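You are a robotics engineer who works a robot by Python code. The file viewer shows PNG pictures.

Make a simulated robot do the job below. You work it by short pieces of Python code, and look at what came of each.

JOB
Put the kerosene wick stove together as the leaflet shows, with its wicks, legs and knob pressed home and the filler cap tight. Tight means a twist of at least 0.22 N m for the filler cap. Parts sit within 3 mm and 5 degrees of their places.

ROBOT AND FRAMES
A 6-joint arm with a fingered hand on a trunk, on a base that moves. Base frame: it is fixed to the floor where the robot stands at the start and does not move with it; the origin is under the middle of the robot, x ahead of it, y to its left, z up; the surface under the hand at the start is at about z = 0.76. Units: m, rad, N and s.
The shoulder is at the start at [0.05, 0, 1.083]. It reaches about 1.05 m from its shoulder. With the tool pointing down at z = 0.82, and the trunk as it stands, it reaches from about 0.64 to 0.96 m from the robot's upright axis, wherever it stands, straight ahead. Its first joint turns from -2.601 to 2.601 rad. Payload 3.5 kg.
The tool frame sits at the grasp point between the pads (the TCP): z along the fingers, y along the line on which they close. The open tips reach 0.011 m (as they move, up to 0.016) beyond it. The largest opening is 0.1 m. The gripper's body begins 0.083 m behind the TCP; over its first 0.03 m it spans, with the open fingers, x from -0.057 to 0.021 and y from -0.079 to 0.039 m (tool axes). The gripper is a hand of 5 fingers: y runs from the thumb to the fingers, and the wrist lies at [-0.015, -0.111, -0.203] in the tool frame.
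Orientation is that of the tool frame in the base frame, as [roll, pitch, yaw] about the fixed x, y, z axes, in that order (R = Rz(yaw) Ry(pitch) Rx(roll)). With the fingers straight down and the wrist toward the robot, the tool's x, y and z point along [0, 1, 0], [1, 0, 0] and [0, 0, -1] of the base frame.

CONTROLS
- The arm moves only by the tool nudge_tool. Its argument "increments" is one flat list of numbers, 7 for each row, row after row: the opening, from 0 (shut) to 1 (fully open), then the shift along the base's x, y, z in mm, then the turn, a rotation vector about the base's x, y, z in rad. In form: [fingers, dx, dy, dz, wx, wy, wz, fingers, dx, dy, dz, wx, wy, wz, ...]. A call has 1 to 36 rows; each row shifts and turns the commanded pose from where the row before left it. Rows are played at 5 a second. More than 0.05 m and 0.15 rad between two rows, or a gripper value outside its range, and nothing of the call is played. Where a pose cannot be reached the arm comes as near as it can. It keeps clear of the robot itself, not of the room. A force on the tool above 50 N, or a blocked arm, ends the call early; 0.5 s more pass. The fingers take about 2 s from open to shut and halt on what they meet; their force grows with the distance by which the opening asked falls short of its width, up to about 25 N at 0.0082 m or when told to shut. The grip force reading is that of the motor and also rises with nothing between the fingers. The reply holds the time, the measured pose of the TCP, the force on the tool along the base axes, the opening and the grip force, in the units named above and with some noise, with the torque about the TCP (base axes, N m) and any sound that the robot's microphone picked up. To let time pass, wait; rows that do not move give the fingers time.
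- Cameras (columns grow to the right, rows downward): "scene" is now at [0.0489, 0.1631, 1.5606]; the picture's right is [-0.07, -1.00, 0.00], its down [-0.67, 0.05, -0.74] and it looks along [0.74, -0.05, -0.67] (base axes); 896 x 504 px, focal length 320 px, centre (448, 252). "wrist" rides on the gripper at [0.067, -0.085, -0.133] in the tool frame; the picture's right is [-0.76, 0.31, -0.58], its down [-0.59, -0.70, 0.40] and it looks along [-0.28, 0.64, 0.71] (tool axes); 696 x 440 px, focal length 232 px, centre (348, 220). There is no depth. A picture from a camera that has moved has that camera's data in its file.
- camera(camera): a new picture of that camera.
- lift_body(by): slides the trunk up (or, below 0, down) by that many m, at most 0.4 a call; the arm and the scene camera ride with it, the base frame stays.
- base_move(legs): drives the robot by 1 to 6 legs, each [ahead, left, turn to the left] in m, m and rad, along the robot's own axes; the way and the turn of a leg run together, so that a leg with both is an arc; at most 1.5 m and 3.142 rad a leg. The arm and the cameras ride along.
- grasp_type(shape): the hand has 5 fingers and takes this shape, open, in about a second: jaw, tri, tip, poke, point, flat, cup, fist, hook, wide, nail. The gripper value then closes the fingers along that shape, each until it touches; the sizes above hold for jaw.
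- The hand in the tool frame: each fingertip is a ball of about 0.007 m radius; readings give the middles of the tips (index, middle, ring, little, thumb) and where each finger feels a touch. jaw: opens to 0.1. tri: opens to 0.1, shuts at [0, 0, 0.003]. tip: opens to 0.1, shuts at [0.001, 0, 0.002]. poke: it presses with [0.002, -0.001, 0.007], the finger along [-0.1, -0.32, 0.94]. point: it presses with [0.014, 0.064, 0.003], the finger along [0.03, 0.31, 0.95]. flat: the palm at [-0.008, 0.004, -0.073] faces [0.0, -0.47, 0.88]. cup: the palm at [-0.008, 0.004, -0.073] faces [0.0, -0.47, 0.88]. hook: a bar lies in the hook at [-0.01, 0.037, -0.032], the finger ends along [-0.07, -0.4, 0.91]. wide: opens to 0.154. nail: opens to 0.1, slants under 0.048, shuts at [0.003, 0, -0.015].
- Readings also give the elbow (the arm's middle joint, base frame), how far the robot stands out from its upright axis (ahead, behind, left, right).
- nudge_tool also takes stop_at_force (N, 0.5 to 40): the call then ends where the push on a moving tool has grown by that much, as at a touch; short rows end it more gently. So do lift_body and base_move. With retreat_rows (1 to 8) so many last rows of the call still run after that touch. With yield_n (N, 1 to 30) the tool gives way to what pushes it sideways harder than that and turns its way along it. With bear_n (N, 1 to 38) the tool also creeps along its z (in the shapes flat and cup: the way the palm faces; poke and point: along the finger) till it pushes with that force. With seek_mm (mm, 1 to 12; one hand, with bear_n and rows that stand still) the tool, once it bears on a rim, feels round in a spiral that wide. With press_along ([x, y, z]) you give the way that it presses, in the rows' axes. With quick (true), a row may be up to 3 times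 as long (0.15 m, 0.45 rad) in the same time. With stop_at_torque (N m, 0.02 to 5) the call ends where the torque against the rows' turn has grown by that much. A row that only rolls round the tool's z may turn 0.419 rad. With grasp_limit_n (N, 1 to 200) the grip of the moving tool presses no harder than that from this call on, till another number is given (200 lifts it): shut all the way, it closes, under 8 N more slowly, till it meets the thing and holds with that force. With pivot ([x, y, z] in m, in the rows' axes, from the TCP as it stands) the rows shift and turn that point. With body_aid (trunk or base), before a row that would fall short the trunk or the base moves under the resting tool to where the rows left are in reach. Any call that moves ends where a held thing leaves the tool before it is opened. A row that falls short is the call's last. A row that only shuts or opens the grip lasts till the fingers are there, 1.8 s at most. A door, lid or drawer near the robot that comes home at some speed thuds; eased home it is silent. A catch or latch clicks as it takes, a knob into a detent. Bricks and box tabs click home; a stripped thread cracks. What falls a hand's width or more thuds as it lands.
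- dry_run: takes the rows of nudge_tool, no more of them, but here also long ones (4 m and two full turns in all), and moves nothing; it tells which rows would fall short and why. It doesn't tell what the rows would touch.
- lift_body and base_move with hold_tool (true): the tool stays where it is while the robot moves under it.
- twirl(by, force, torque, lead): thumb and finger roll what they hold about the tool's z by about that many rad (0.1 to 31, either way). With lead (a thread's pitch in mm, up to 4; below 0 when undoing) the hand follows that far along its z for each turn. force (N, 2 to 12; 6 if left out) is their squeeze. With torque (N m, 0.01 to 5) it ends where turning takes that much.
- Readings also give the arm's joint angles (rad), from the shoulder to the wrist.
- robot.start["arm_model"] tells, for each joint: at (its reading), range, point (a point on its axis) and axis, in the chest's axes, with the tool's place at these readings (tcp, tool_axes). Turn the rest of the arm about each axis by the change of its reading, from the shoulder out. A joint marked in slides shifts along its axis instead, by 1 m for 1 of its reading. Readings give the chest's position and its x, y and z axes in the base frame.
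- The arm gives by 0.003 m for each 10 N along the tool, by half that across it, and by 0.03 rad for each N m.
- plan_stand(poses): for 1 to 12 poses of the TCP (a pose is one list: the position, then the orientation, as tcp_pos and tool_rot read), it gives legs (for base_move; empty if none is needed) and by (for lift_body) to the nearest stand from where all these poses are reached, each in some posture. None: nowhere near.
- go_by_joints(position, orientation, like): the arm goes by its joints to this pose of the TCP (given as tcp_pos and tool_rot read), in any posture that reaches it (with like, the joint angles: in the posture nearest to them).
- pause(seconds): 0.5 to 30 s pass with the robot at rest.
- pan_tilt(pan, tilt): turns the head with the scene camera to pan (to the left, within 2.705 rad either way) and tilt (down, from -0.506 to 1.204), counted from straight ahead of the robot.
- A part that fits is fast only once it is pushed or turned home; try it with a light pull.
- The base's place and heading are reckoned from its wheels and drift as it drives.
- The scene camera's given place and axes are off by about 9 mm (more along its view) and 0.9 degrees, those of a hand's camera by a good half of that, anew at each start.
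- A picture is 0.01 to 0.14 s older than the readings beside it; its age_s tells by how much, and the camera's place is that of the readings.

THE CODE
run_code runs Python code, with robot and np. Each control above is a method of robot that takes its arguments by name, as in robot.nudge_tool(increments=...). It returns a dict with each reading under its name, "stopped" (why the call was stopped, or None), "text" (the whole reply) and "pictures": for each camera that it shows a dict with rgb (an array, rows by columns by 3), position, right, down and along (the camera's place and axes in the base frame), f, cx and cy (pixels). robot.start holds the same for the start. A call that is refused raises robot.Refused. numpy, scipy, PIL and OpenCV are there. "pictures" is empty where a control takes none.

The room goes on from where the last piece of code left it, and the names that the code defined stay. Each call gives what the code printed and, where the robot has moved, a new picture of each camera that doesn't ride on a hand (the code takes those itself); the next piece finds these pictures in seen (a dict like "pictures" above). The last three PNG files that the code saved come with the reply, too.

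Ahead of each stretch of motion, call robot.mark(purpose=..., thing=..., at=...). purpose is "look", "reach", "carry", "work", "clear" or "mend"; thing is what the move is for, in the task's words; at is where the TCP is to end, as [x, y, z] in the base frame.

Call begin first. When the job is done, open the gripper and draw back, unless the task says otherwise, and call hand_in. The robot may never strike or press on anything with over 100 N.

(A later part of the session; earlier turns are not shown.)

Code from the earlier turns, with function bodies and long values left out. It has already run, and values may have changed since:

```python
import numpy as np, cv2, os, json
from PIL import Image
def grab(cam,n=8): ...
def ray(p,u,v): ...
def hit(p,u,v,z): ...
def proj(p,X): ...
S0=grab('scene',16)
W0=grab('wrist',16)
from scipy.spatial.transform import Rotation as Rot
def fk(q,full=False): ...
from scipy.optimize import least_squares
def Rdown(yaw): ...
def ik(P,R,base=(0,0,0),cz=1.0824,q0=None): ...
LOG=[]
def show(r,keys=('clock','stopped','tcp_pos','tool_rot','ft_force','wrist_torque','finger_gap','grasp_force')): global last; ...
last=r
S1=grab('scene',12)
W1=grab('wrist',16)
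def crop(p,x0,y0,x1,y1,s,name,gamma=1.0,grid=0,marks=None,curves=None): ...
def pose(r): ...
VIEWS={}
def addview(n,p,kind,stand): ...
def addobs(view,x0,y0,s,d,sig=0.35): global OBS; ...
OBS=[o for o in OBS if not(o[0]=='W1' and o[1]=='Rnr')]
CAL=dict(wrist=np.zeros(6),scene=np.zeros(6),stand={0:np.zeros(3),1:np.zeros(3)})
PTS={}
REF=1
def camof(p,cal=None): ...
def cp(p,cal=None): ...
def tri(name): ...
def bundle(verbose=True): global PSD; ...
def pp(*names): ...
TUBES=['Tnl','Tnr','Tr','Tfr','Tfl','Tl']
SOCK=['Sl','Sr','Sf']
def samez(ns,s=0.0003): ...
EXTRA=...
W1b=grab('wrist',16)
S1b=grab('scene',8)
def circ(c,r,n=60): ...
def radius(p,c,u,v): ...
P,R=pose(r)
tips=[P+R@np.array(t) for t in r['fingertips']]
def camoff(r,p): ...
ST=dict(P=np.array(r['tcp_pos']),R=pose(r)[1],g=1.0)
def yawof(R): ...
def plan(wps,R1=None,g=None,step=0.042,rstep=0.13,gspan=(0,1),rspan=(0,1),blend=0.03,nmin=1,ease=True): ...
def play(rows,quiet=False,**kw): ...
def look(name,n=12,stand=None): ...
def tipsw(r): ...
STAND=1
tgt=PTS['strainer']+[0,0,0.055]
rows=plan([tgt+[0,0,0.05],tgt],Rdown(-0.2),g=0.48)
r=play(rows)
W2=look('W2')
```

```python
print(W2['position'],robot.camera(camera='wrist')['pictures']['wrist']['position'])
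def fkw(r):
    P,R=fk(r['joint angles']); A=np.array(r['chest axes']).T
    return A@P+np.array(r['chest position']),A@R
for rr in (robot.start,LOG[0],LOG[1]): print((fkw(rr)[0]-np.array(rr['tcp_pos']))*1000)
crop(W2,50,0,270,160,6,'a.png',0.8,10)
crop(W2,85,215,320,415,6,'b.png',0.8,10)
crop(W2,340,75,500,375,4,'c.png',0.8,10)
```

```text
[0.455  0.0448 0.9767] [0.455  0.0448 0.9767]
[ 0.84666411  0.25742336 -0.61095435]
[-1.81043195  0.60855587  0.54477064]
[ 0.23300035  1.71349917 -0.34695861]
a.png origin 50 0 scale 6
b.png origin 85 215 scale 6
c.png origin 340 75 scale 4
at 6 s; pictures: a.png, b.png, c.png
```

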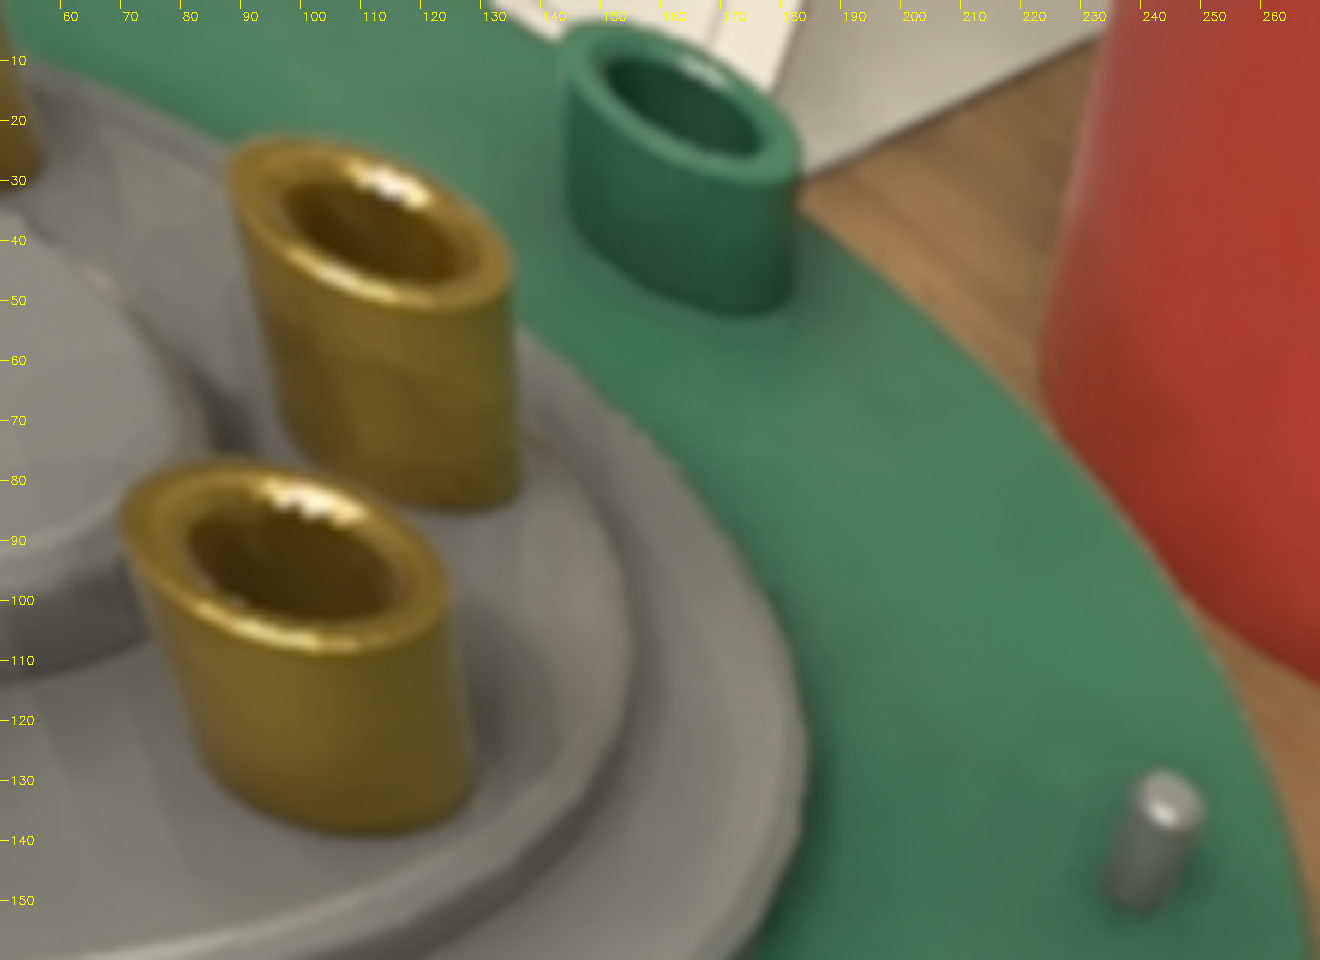

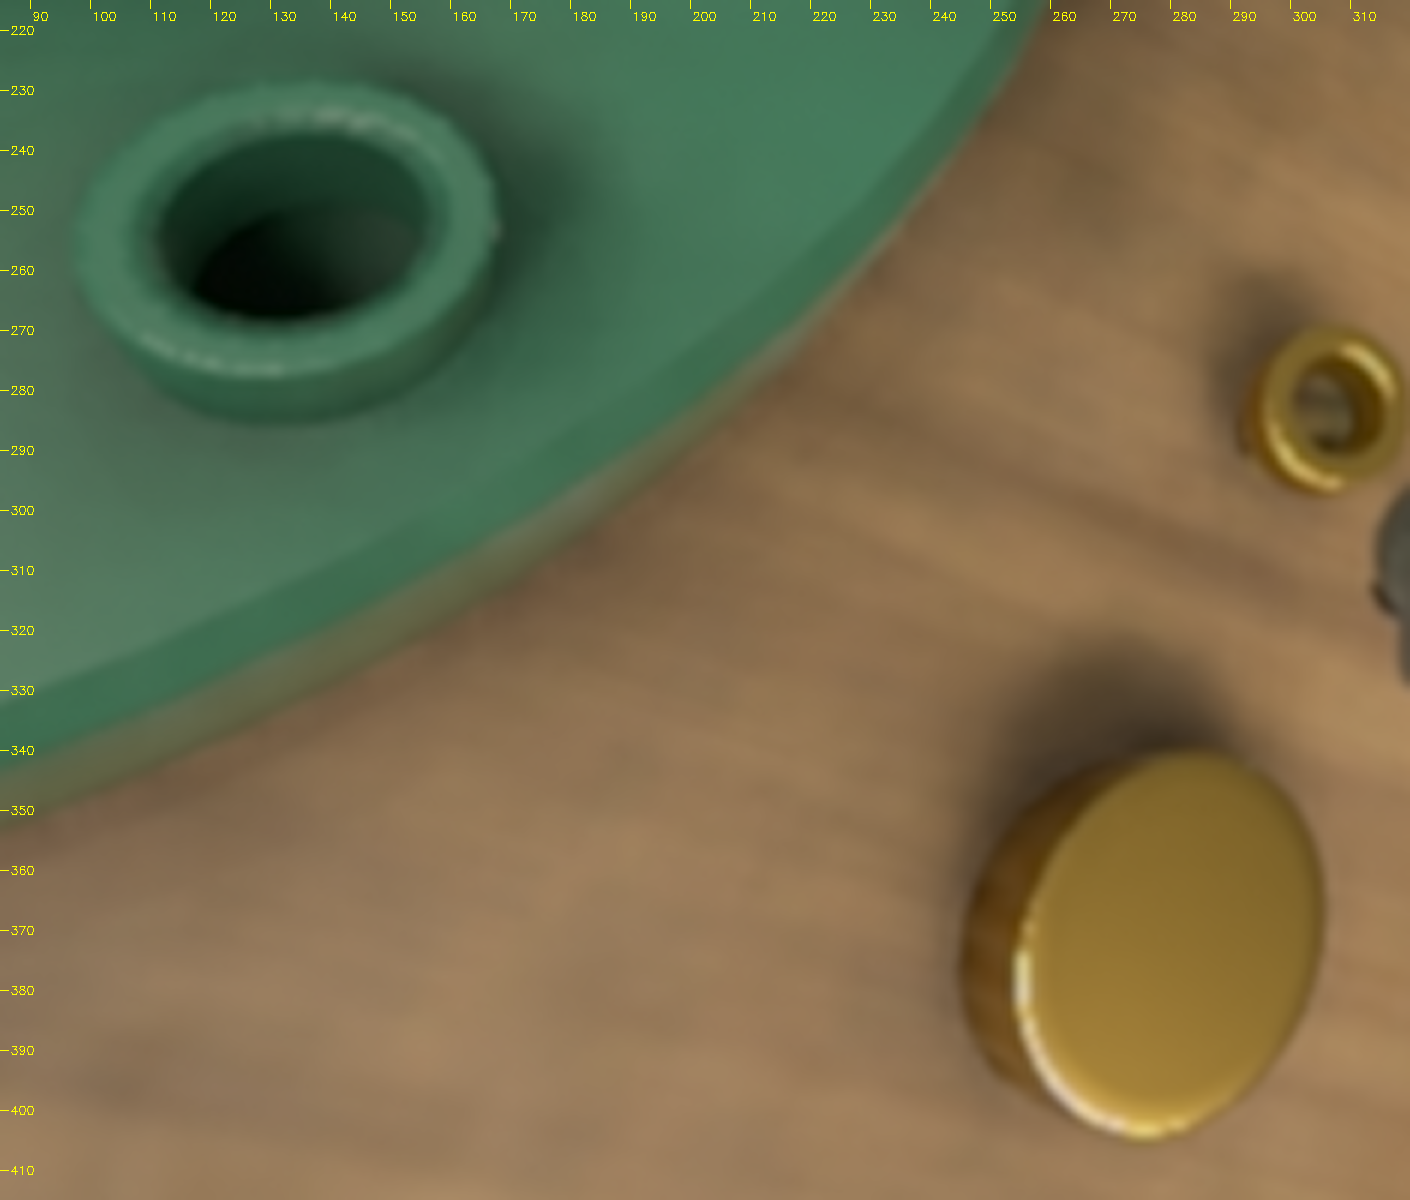

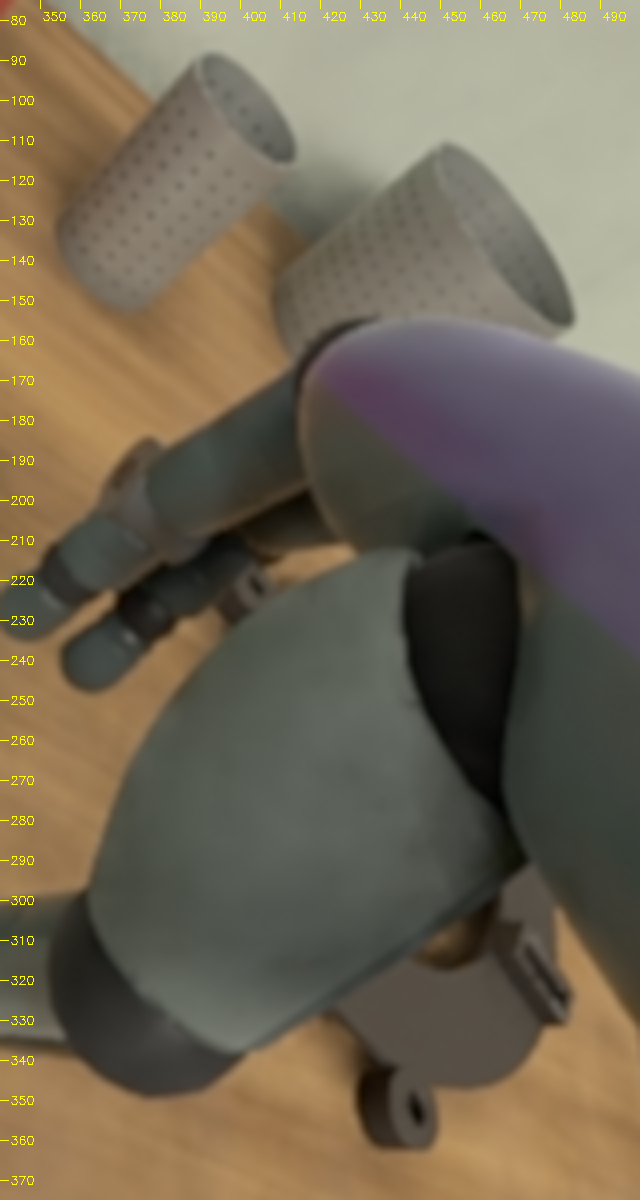

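```python
RAD=dict(neck=.0133,strainer=.013,cap=.020,inner=.025,outer=.052,red=.065,boss=.022,**{k:.0083 for k in TUBES},**{k:.0115 for k in SOCK})
TCT=np.array([0.067,-0.085,-0.133]); RCT=camoff(last,W2)[1]; u_,_,v_=np.linalg.svd(RCT); RCT=u_@v_
print(RCT.T.round(4), camoff(robot.start,W0)[1].T.round(4))
def toolof(p):
    Rc=np.array([p['right'],p['down'],p['along']]).T; R=Rc@RCT.T; u,_,v=np.linalg.svd(R); R=u@v
    return np.array(p['position'])-R@TCT,R
TIPOBS=[]  # (tool-frame point, u, v, sigma)
def projtool(X,cal=None):
    e=(cal or CAL)['wrist']; o=TCT+RCT@e[:3]; R=RCT@Rot.from_rotvec(e[3:]).as_matrix(); c=(np.array(X)-o)@R
    return c[...,:2]/c[...,2:]*232.1+[348,220]
def raytool(u,v):
    e=CAL['wrist']; o=TCT+RCT@e[:3]; R=RCT@Rot.from_rotvec(e[3:]).as_matrix(); d=R@np.array([(u-348)/232.1,(v-220)/232.1,1]); return o,d/np.linalg.norm(d)
def ellc(X,rad,o,R,p):
    c=(X-o)@R; e1,e2=R[0],R[1]; col=(rad**2)[:,None]*(e1*e1[2]+e2*e2[2])[None]-c*c[:,2:]
    return col[:,:2]/col[:,2:]*p['f']+[p['cx'],p['cy']]
VOFF={}; VSIG=0.0008
def camof(p,cal=None,off=None):
    cal=cal or CAL
    R=np.array([p['right'],p['down'],p['along']]).T; u,_,vt=np.linalg.svd(R); R=u@vt
    e=cal[p['kind']]; o=np.array(p['position'])+R@e[:3]; R=R@Rot.from_rotvec(e[3:]).as_matrix()
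    s=cal['stand'].get(p['stand'],np.zeros(3))
    if np.any(s):
        Rz=Rot.from_euler('z',s[2]).as_matrix(); o=Rz@o+[s[0],s[1],0]; R=Rz@R
    if off is not None: o=o+off
    return o,R
from scipy.sparse import lil_matrix
def bundle(verbose=True):
    names=sorted({o[1] for o in OBS}); st=[s for s in sorted({VIEWS[o[0]]['stand'] for o in OBS}) if s!=REF]
    ix={n:i for i,n in enumerate(names)}; byv={}
    for o in OBS: byv.setdefault(o[0],[]).append(o)
    vs=list(byv)
    x0=np.r_[CAL['wrist'],CAL['scene'],np.ravel([CAL['stand'].get(s,np.zeros(3)) for s in st]),np.ravel([VOFF.get(v,np.zeros(3)) for v in vs]),np.ravel([PTS[n] if n in PTS else tri(n) for n in names])]
    n1=12+3*len(st); n0=n1+3*len(vs)
    byv={v:(np.array([ix[o[1]] for o in l]),np.array([[o[2],o[3]] for o in l]),np.array([o[4] for o in l]),l,np.array([RAD.get(o[1],0) for o in l])) for v,l in byv.items()}
    def unp(x):
        cal=dict(wrist=x[:6],scene=x[6:12],stand={s:x[12+3*i:15+3*i] for i,s in enumerate(st)}); cal['stand'][REF]=np.zeros(3)
        return cal,x[n1:n0].reshape(-1,3),x[n0:].reshape(-1,3)
    def f(x):
        cal,vo,X=unp(x); r=[]
        for j,(v,(ii,uv,sg,l,rad)) in enumerate(byv.items()):
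            p=VIEWS[v]; o,R=camof(p,cal,vo[j]); r.append(((ellc(X[ii],rad,o,R,p)-uv)/sg[:,None]).ravel())
        r+= [x[:3]/0.003,x[3:6]/0.006,x[6:9]/0.007,x[9:12]/0.011,vo.ravel()/VSIG]
        for s in st: r.append(cal['stand'][s]/[0.006,0.006,0.008])
        r.append((X[:,2]-0.8)/0.3)
        for T,u,v,s in TIPOBS: r.append((projtool(T,cal)-[u,v])/s)
        d={n:X[i] for n,i in ix.items()}
        for e in EXTRA: r.append(np.ravel(e(d,cal)))
        return np.concatenate(r)
    s=least_squares(f,x0,x_scale=0.001,loss='soft_l1',f_scale=2.0,max_nfev=25)
    cal,vo,X=unp(s.x); CAL['wrist']=cal['wrist']; CAL['scene']=cal['scene']; CAL['stand'].update(cal['stand']); PTS.update({n:X[i].copy() for n,i in ix.items()}); VOFF.update({v:vo[j].copy() for j,v in enumerate(vs)})
    C=np.linalg.pinv(s.jac.T@s.jac); sd=np.sqrt(np.diag(C)); global PSD; PSD={n:sd[n0+3*i:n0+3*i+3] for n,i in ix.items()}
    if verbose:
        print('wrist',(cal['wrist']*1000).round(1),'sd',(sd[:6]*1000).round(1)); print('scene',(cal['scene']*1000).round(1),'stand',{k:(v*1000).round(1).tolist() for k,v in cal['stand'].items()})
        k=0
        for v,(ii,uv,sg,l,rad) in byv.items():
            e=s.fun[k:k+2*len(ii)].reshape(-1,2)*sg[:,None]; k+=2*len(ii)
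            print(v,'rms %.2f'%np.sqrt((e**2).mean()),'off',(VOFF[v]*1000).round(1),[(l[i][1],e[i].round(1).tolist()) for i in range(len(l)) if np.abs(e[i]/sg[i]).max()>2.5])
        print('tips',[(projtool(T)-[u,v]).round(1).tolist() for T,u,v,s in TIPOBS])
addobs('W2',50,0,6,dict(Tfr=(369.5,222.5),Tr=(284,557),Sf=(682,102),spin=(1168,799)),0.5)
addobs('W2',85,215,6,dict(Sr=(287,231.5),cap=(1170,944)),0.5)
addobs('W2',240,200,6,dict(strainer=(405,499.5)),0.4)
addobs('W2',340,75,4,dict(inner=(247,108),outer=(505,235),eye3=(415,1110),eye1=(257,585)),0.6)
TIPOBS=[([0.0096,0.0312,0.0039],240+643/6,200+162/6,2.0),([-0.0091,0.0314,0.0045],240+741/6,200+240/6,2.0),([0.0094,0.0559,-0.0009],260+391/4,130+298/4,2.0),([-0.0093,0.0568,0.0042],260+444/4,130+353/4,2.0)]
bundle(); pp('strainer','cap','neck','Sr','Tr','spin','eye3','boss')
```

```text
[[-0.7567  0.3075 -0.5769]
 [-0.5894 -0.7027  0.3985]
 [-0.2829  0.6416  0.713 ]] [[-0.7571  0.3044 -0.578 ]
 [-0.5875 -0.7044  0.3983]
 [-0.2859  0.6412  0.7121]]
wrist [ 2.1  2.   0.1  5.2 -4.6  1.5] sd [1.  1.1 2.6 3.7 3.2 4.3]
scene [-0.6 -3.7  2.5  0.9 13.9 -4.7] stand {0: [-3.5, 1.8, 4.3], 1: [0.0, 0.0, 0.0]}
S0 rms 0.13 off [ 0.2 -0.1 -0.3] []
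S1 rms 0.14 off [-0.1  0.1  0.3] []
W1 rms 0.31 off [-0.   0.3  0.3] []
W0 rms 0.12 off [-0.2  0.1 -0. ] []
W2 rms 0.17 off [ 0.2 -0.5 -0.3] []
tips [[-0.4, 0.1], [-0.1, 0.2], [1.3, 0.0], [0.3, 0.7]]
strainer [523.2 -35.9 787.1] +- [2.  1.7 3.1]
cap [456.7 -32.5 789.1] +- [1.9 1.7 2.8]
neck [445.3 160.8 838.6] +- [2.2 1.7 2.8]
Sr [487.6  70.5 843.8] +- [2.  1.5 2.6]
Tr [541.2 114.2 864. ] +- [2.2 1.5 2.5]
spin [586.2  62.3 843.8] +- [2.5 1.5 2.9]
eye3 [ 505.8 -233.1  778.1] +- [2.2 2.7 2.8]
boss [544.4 152.9 851.9] +- [2.4 1.7 2.9]
at 6 s; pictures: none, as the robot has not moved
```

```python
def now():
    p=robot.camera(camera='wrist')['pictures']['wrist']; return toolof(p)
def sync():
    ST['P'],ST['R']=now()
def err():
    P,R=now(); print('   cam-tcp',(P*1000).round(1),'minus cmd',((P-ST['P'])*1000).round(1),(Rot.from_matrix(R@ST['R'].T).as_rotvec()*1000).round(0)); return P,R
err(); sync()
Rg=Rdown(-0.2); tgt=PTS['strainer']-Rg@np.array([0.0003,0.001,0.0025])
r=play(plan([tgt],Rg,g=0.42,step=0.02),stop_at_force=6); err()
W3=look('W3'); print(r['fingertips'])
crop(W3,200,180,400,380,6,'a.png',0.8,10,marks=[projtool(t) for t in r['fingertips']]+[proj(cp(W3),PTS[k]) for k in('strainer','cap')],curves=[proj(cp(W3),circ(PTS['strainer'],.013))])
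crop(W3,0,0,696,440,2,'b.png',0.8,50,marks=[proj(cp(W3),PTS[k]) for k in PTS if (PTS[k]-W3['position'])@W3['along']>0.02])
```

```text
cam-tcp [525.6 -37.4 843.8] minus cmd [-0.4 -1.6  4.7] [ 1. -3.  2.]
clock=8.8 | stopped=None | tcp_pos=[0.5202, -0.0359, 0.7862] | tool_rot=[3.141, -0.003, 1.364] | ft_force=[-0.4, 0.4, -0.5] | wrist_torque=[0.03, -0.03, 0.01] | finger_gap=0.0417 | grasp_force=0.1
   joints allow a turn about the tool's z of : [2.269, -1.745]
   rows 5 cmd [522.1 -36.  789.6] meas-cmd [-1.9  0.1 -3.4] [ 3. -1. -7.]
   cam-tcp [519.3 -35.3 786.4] minus cmd [-2.8  0.7 -3.3] [-0. -1. -6.]
   camoff [  67.7  -86.1 -132.9]
[[0.009, 0.0277, 0.0038], [-0.0086, 0.028, 0.0037], [-0.0226, -0.0172, -0.0408], [-0.0329, -0.0168, -0.0489], [0.0001, -0.0287, 0.0029]]
a.png origin 200 180 scale 6
b.png origin 0 0 scale 2
at 9 s; pictures: scene, a.png, b.png
```

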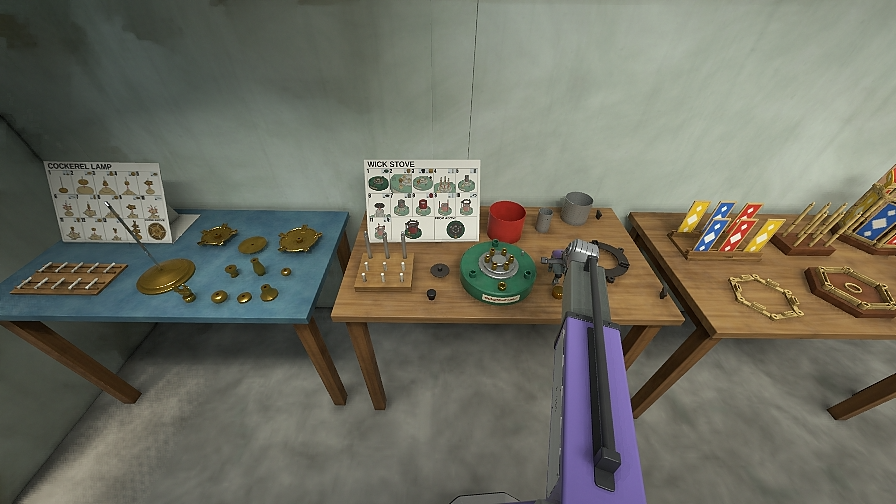

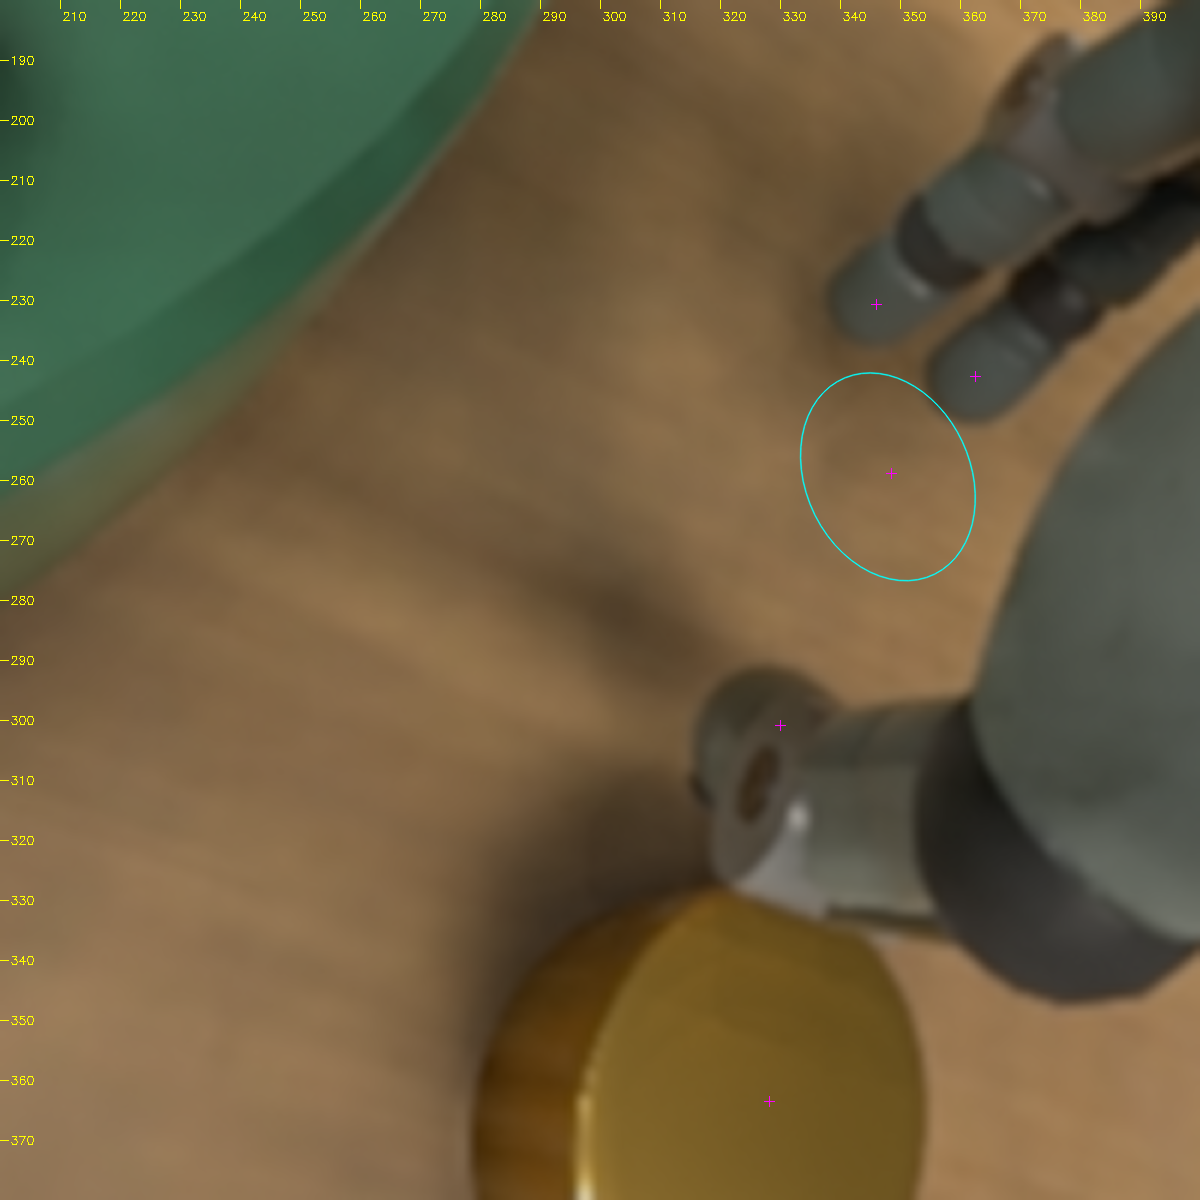

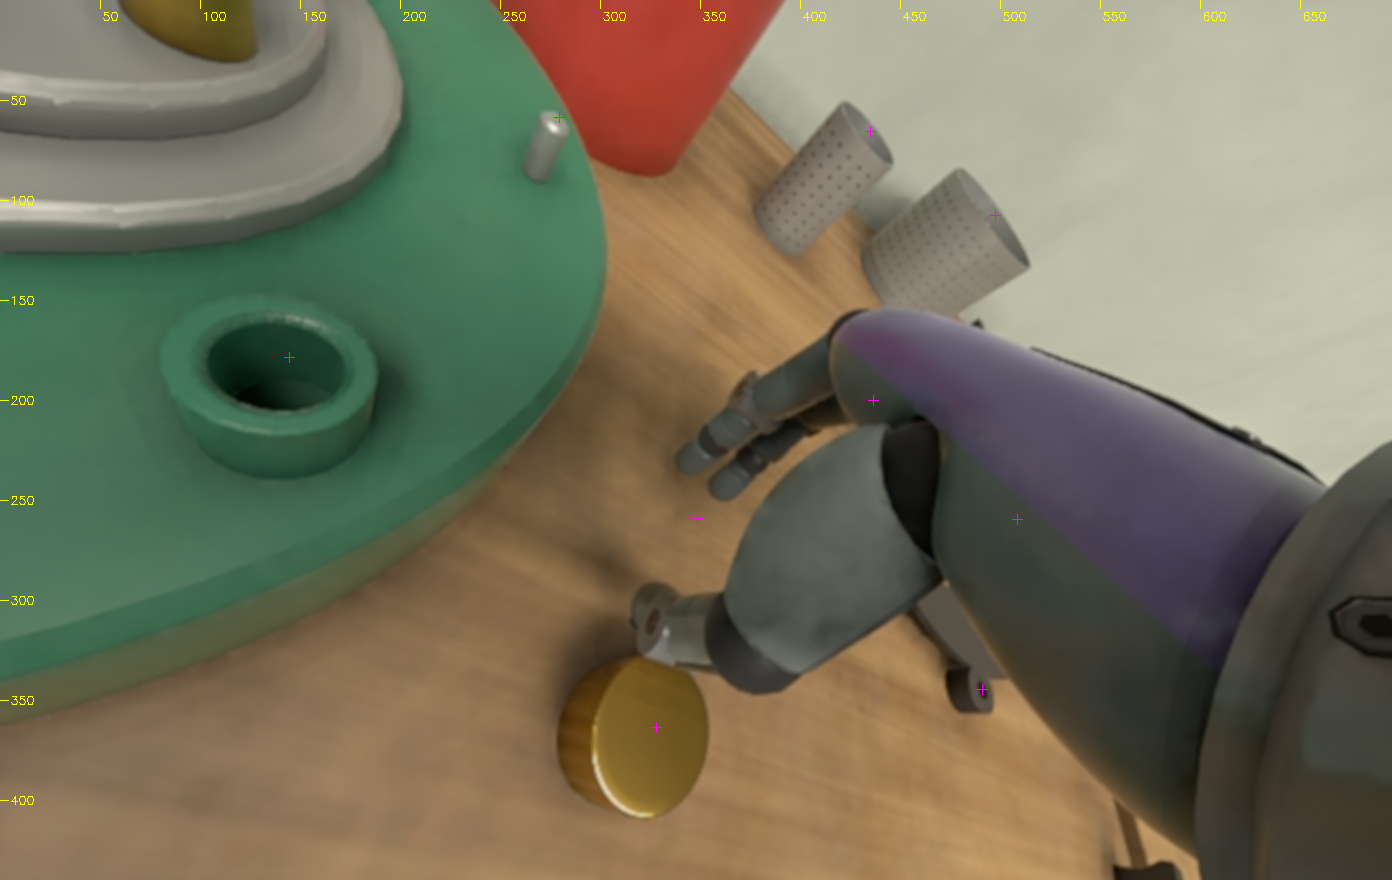

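```python
print(r['text'])
S3=grab('scene',12); addview('S3',S3,'scene',1)
crop(S3,510,225,690,335,8,'a.png',0.8,10,marks=[proj(cp(S3),PTS['strainer'])])
d=np.abs(S3['f32']-S1['f32']).sum(2); Image.fromarray(np.clip(d*3,0,255).astype(np.uint8)).resize((1792,1008)).save('b.png')
crop(W3,300,180,560,440,5,'c.png',0.55,20)
```

```text
clock: 8.8
tcp_pos: [0.5202, -0.0359, 0.7862]
tool_rot: [3.141, -0.003, 1.364]
ft_force: [-0.4, 0.4, -0.5]
wrist_torque: [0.03, -0.03, 0.01]
finger_gap: 0.0417
grasp_force: 0.1
shape: tri
fingertips: [[0.009, 0.0277, 0.0038], [-0.0086, 0.028, 0.0037], [-0.0226, -0.0172, -0.0408], [-0.0329, -0.0168, -0.0489], [0.0001, -0.0287, 0.0029]]
joint angles: [0.396, 1.428, 0.0, 0.173, 0.157, -0.796, -0.257]
elbow: [0.3136, 0.0103, 1.0031]
joints allow a turn about the tool's z of: [2.269, -1.745]
trunk travel left (down, up): [-0.578, 0.132]
robot x, y, heading: [-0.2441, 0.2173, 0.007]
stands out: [0.819, 0.349, 0.315, 0.323]
chest position: [-0.2415, 0.2189, 1.0816]
chest axes: [[1.0, 0.006, -0.0009], [-0.006, 1.0, -0.0001], [0.0009, 0.0001, 1.0]]
head pan, tilt: [-0.073, 0.737]
a.png origin 510 225 scale 8
c.png origin 300 180 scale 5
at 9 s; pictures: a.png, b.png, c.png
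```

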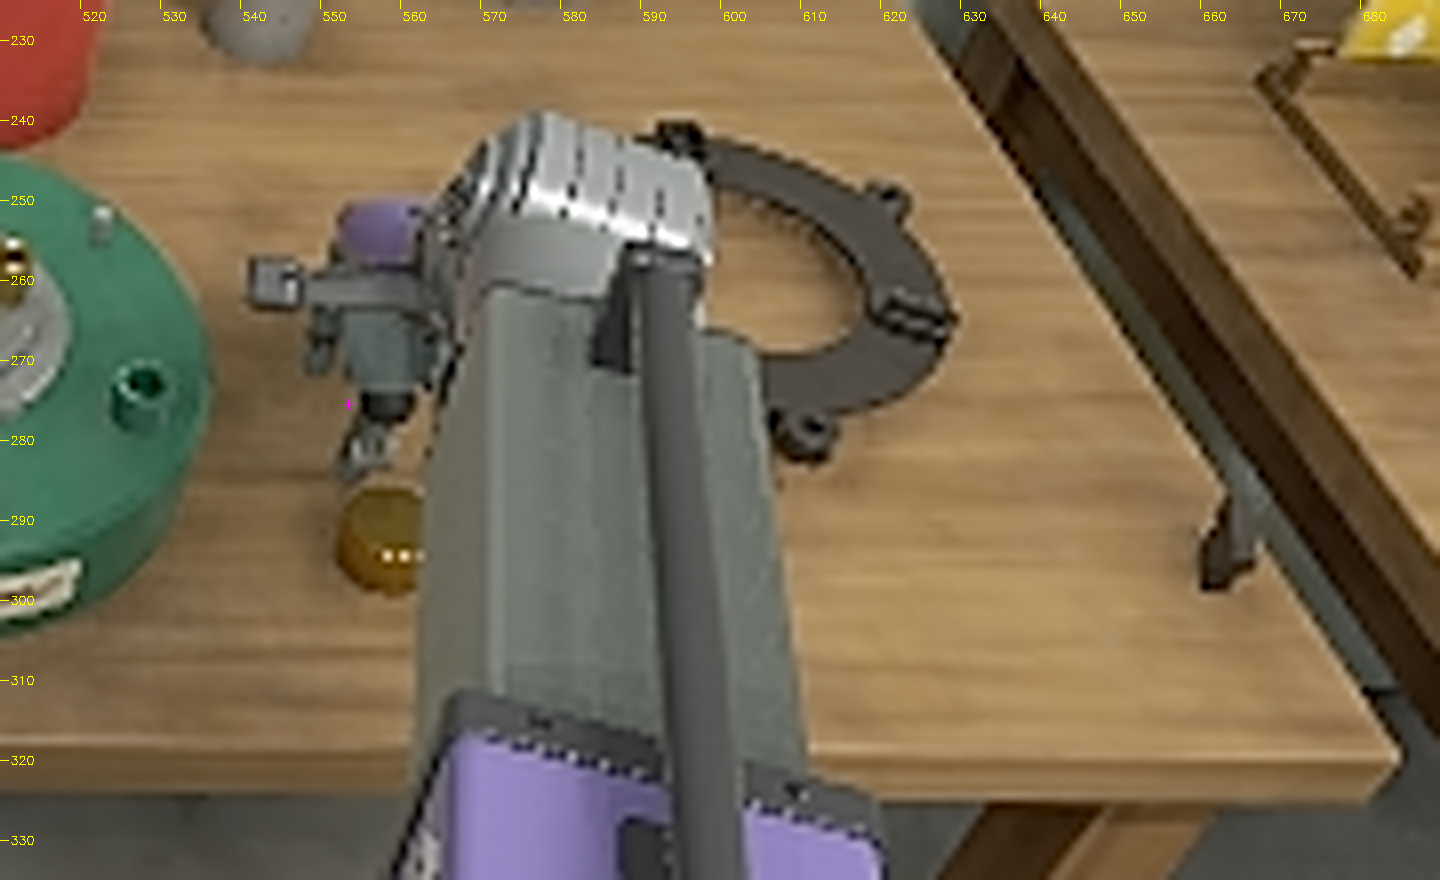

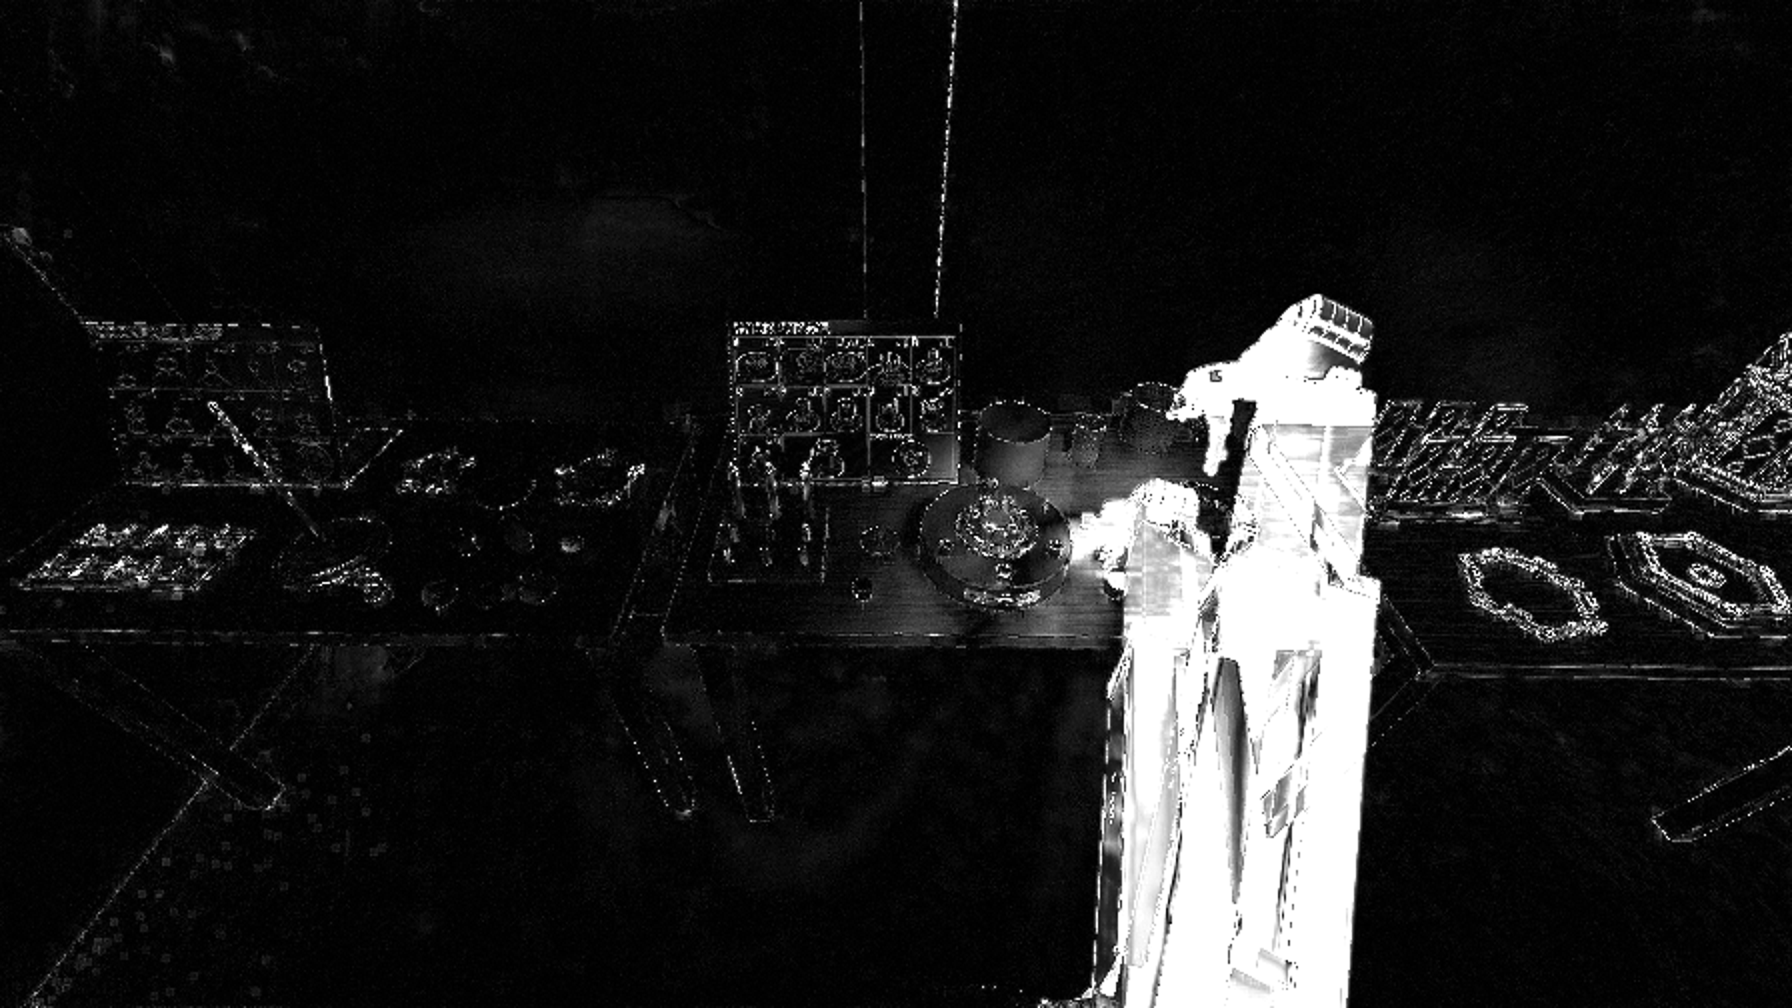

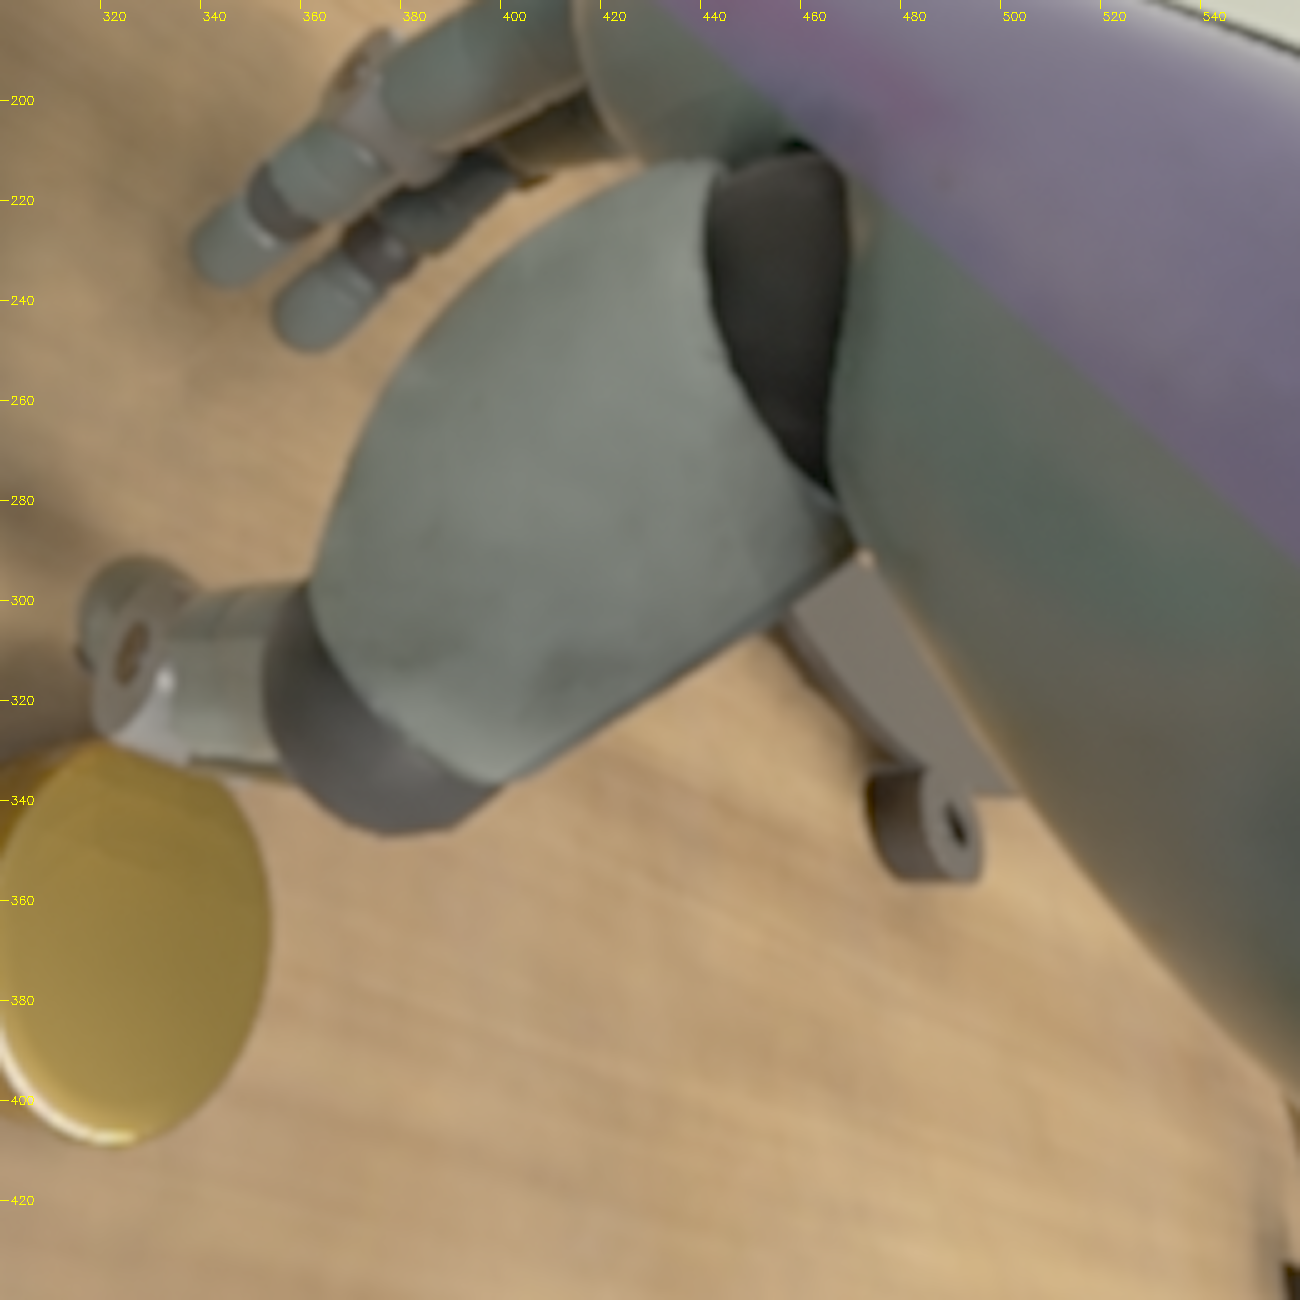

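```python
robot.mark(purpose='mend',thing='strainer of the filler neck',at=[0.52,-0.07,0.87])
sync()
P0=ST['P'].copy()
r=play(plan([P0+[0,0,0.045],P0+[0,-0.035,0.085]],g=0.55,step=0.03)); err()
W4=look('W4'); S4=grab('scene',8); addview('S4',S4,'scene',1)
crop(W4,0,0,696,440,2,'a.png',0.8,50,marks=[proj(cp(W4),PTS[k]) for k in PTS if (PTS[k]-W4['position'])@W4['along']>0.02])
crop(S4,510,215,690,335,8,'b.png',0.8,10,marks=[proj(cp(S4),PTS['strainer'])])
```

```text
clock=10.2 | stopped=None | tcp_pos=[0.5216, -0.0699, 0.8732] | tool_rot=[3.14, -0.002, 1.366] | ft_force=[0.2, 0.6, -0.2] | wrist_torque=[-0.01, 0.01, 0.04] | finger_gap=0.0554 | grasp_force=0.1
   joints allow a turn about the tool's z of : [2.269, -1.571]
   rows 5 cmd [519.3 -70.3 871.4] meas-cmd [2.3 0.4 1.8] [ 2. -1.  1.]
   cam-tcp [522.4 -70.8 872.1] minus cmd [ 3.1 -0.5  0.8] [-0. -1. -1.]
   camoff [  66.7  -84.  -131.8]
a.png origin 0 0 scale 2
b.png origin 510 215 scale 8
at 10 s; pictures: scene, a.png, b.png
```

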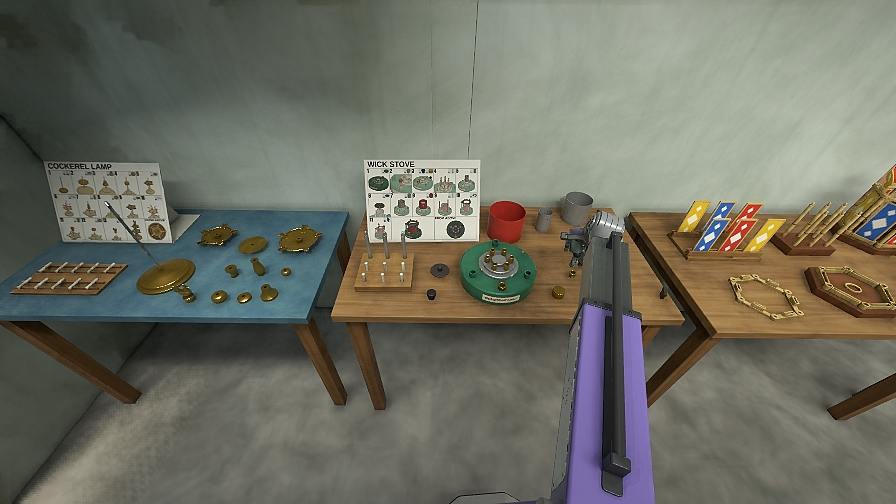

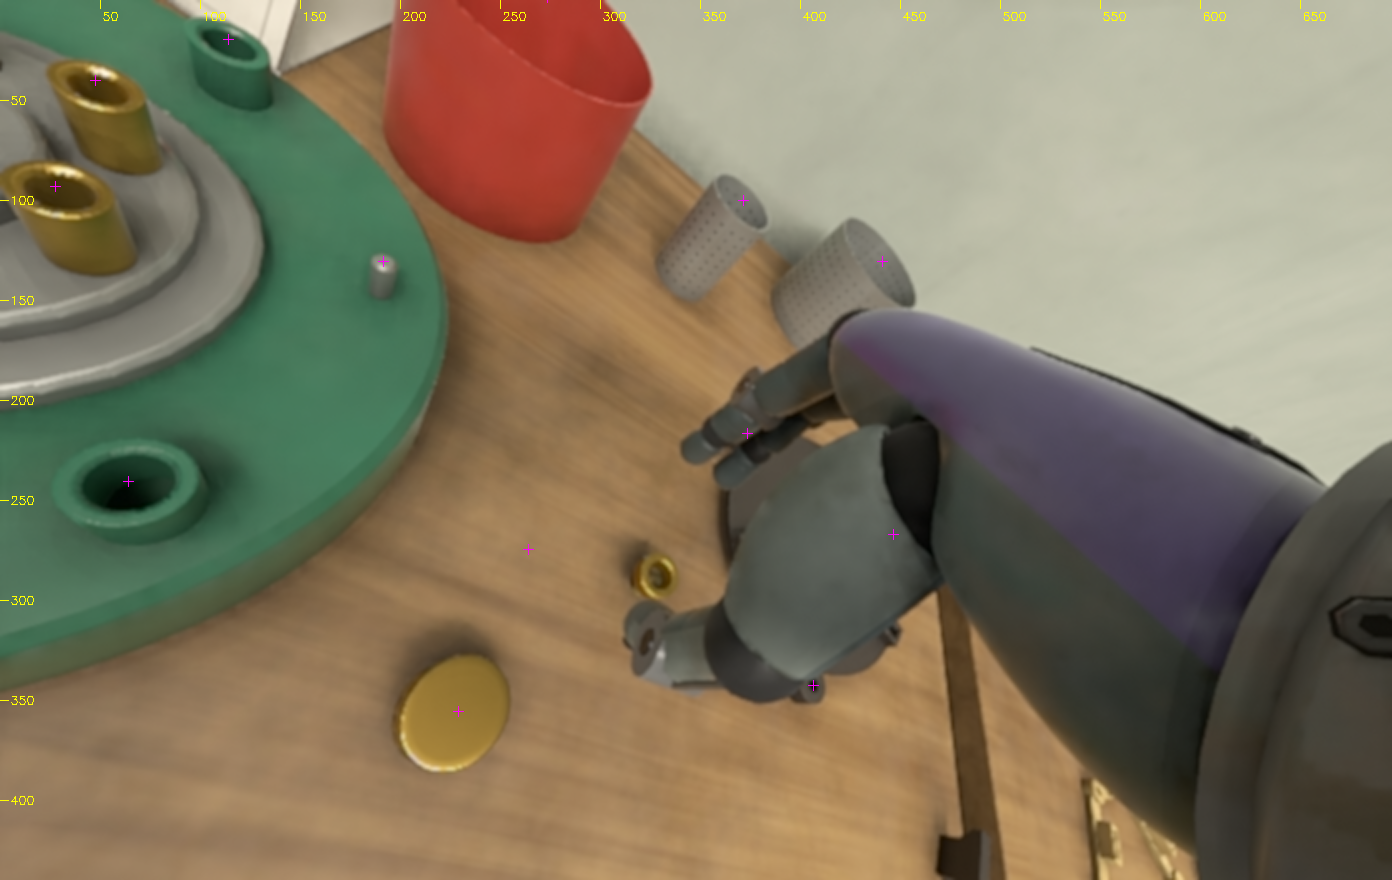

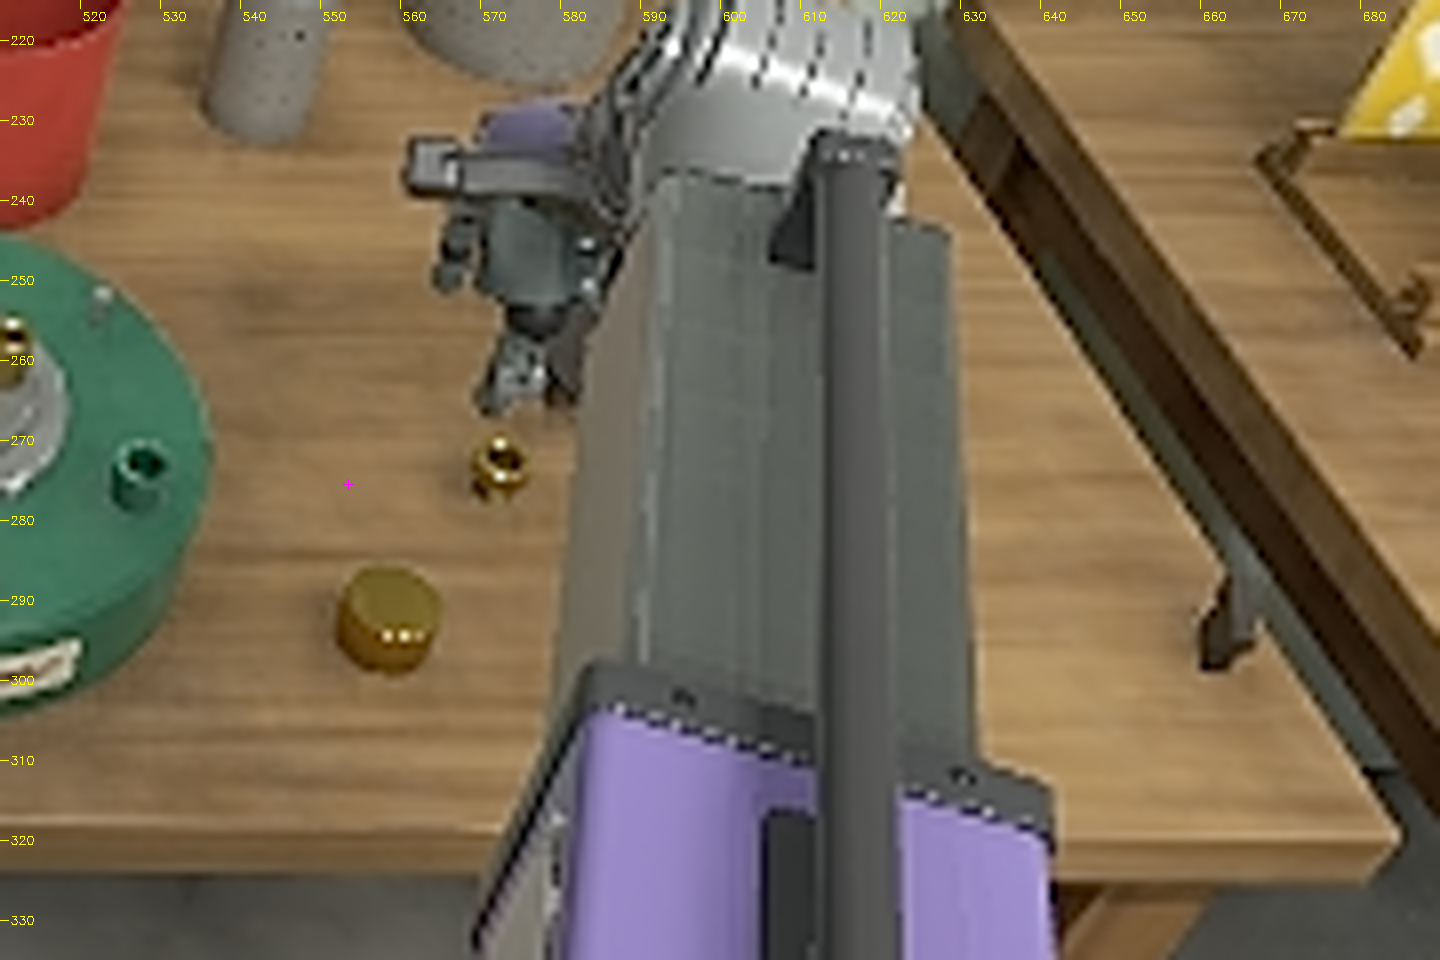

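```python
crop(W4,0,0,215,165,6,'a.png',0.8,10)
crop(W4,15,205,350,400,4,'b.png',0.8,10)
crop(W3,60,40,380,420,3,'c.png',0.7,20)
```

```text
a.png origin 0 0 scale 6
b.png origin 15 205 scale 4
c.png origin 60 40 scale 3
at 10 s; pictures: a.png, b.png, c.png
```

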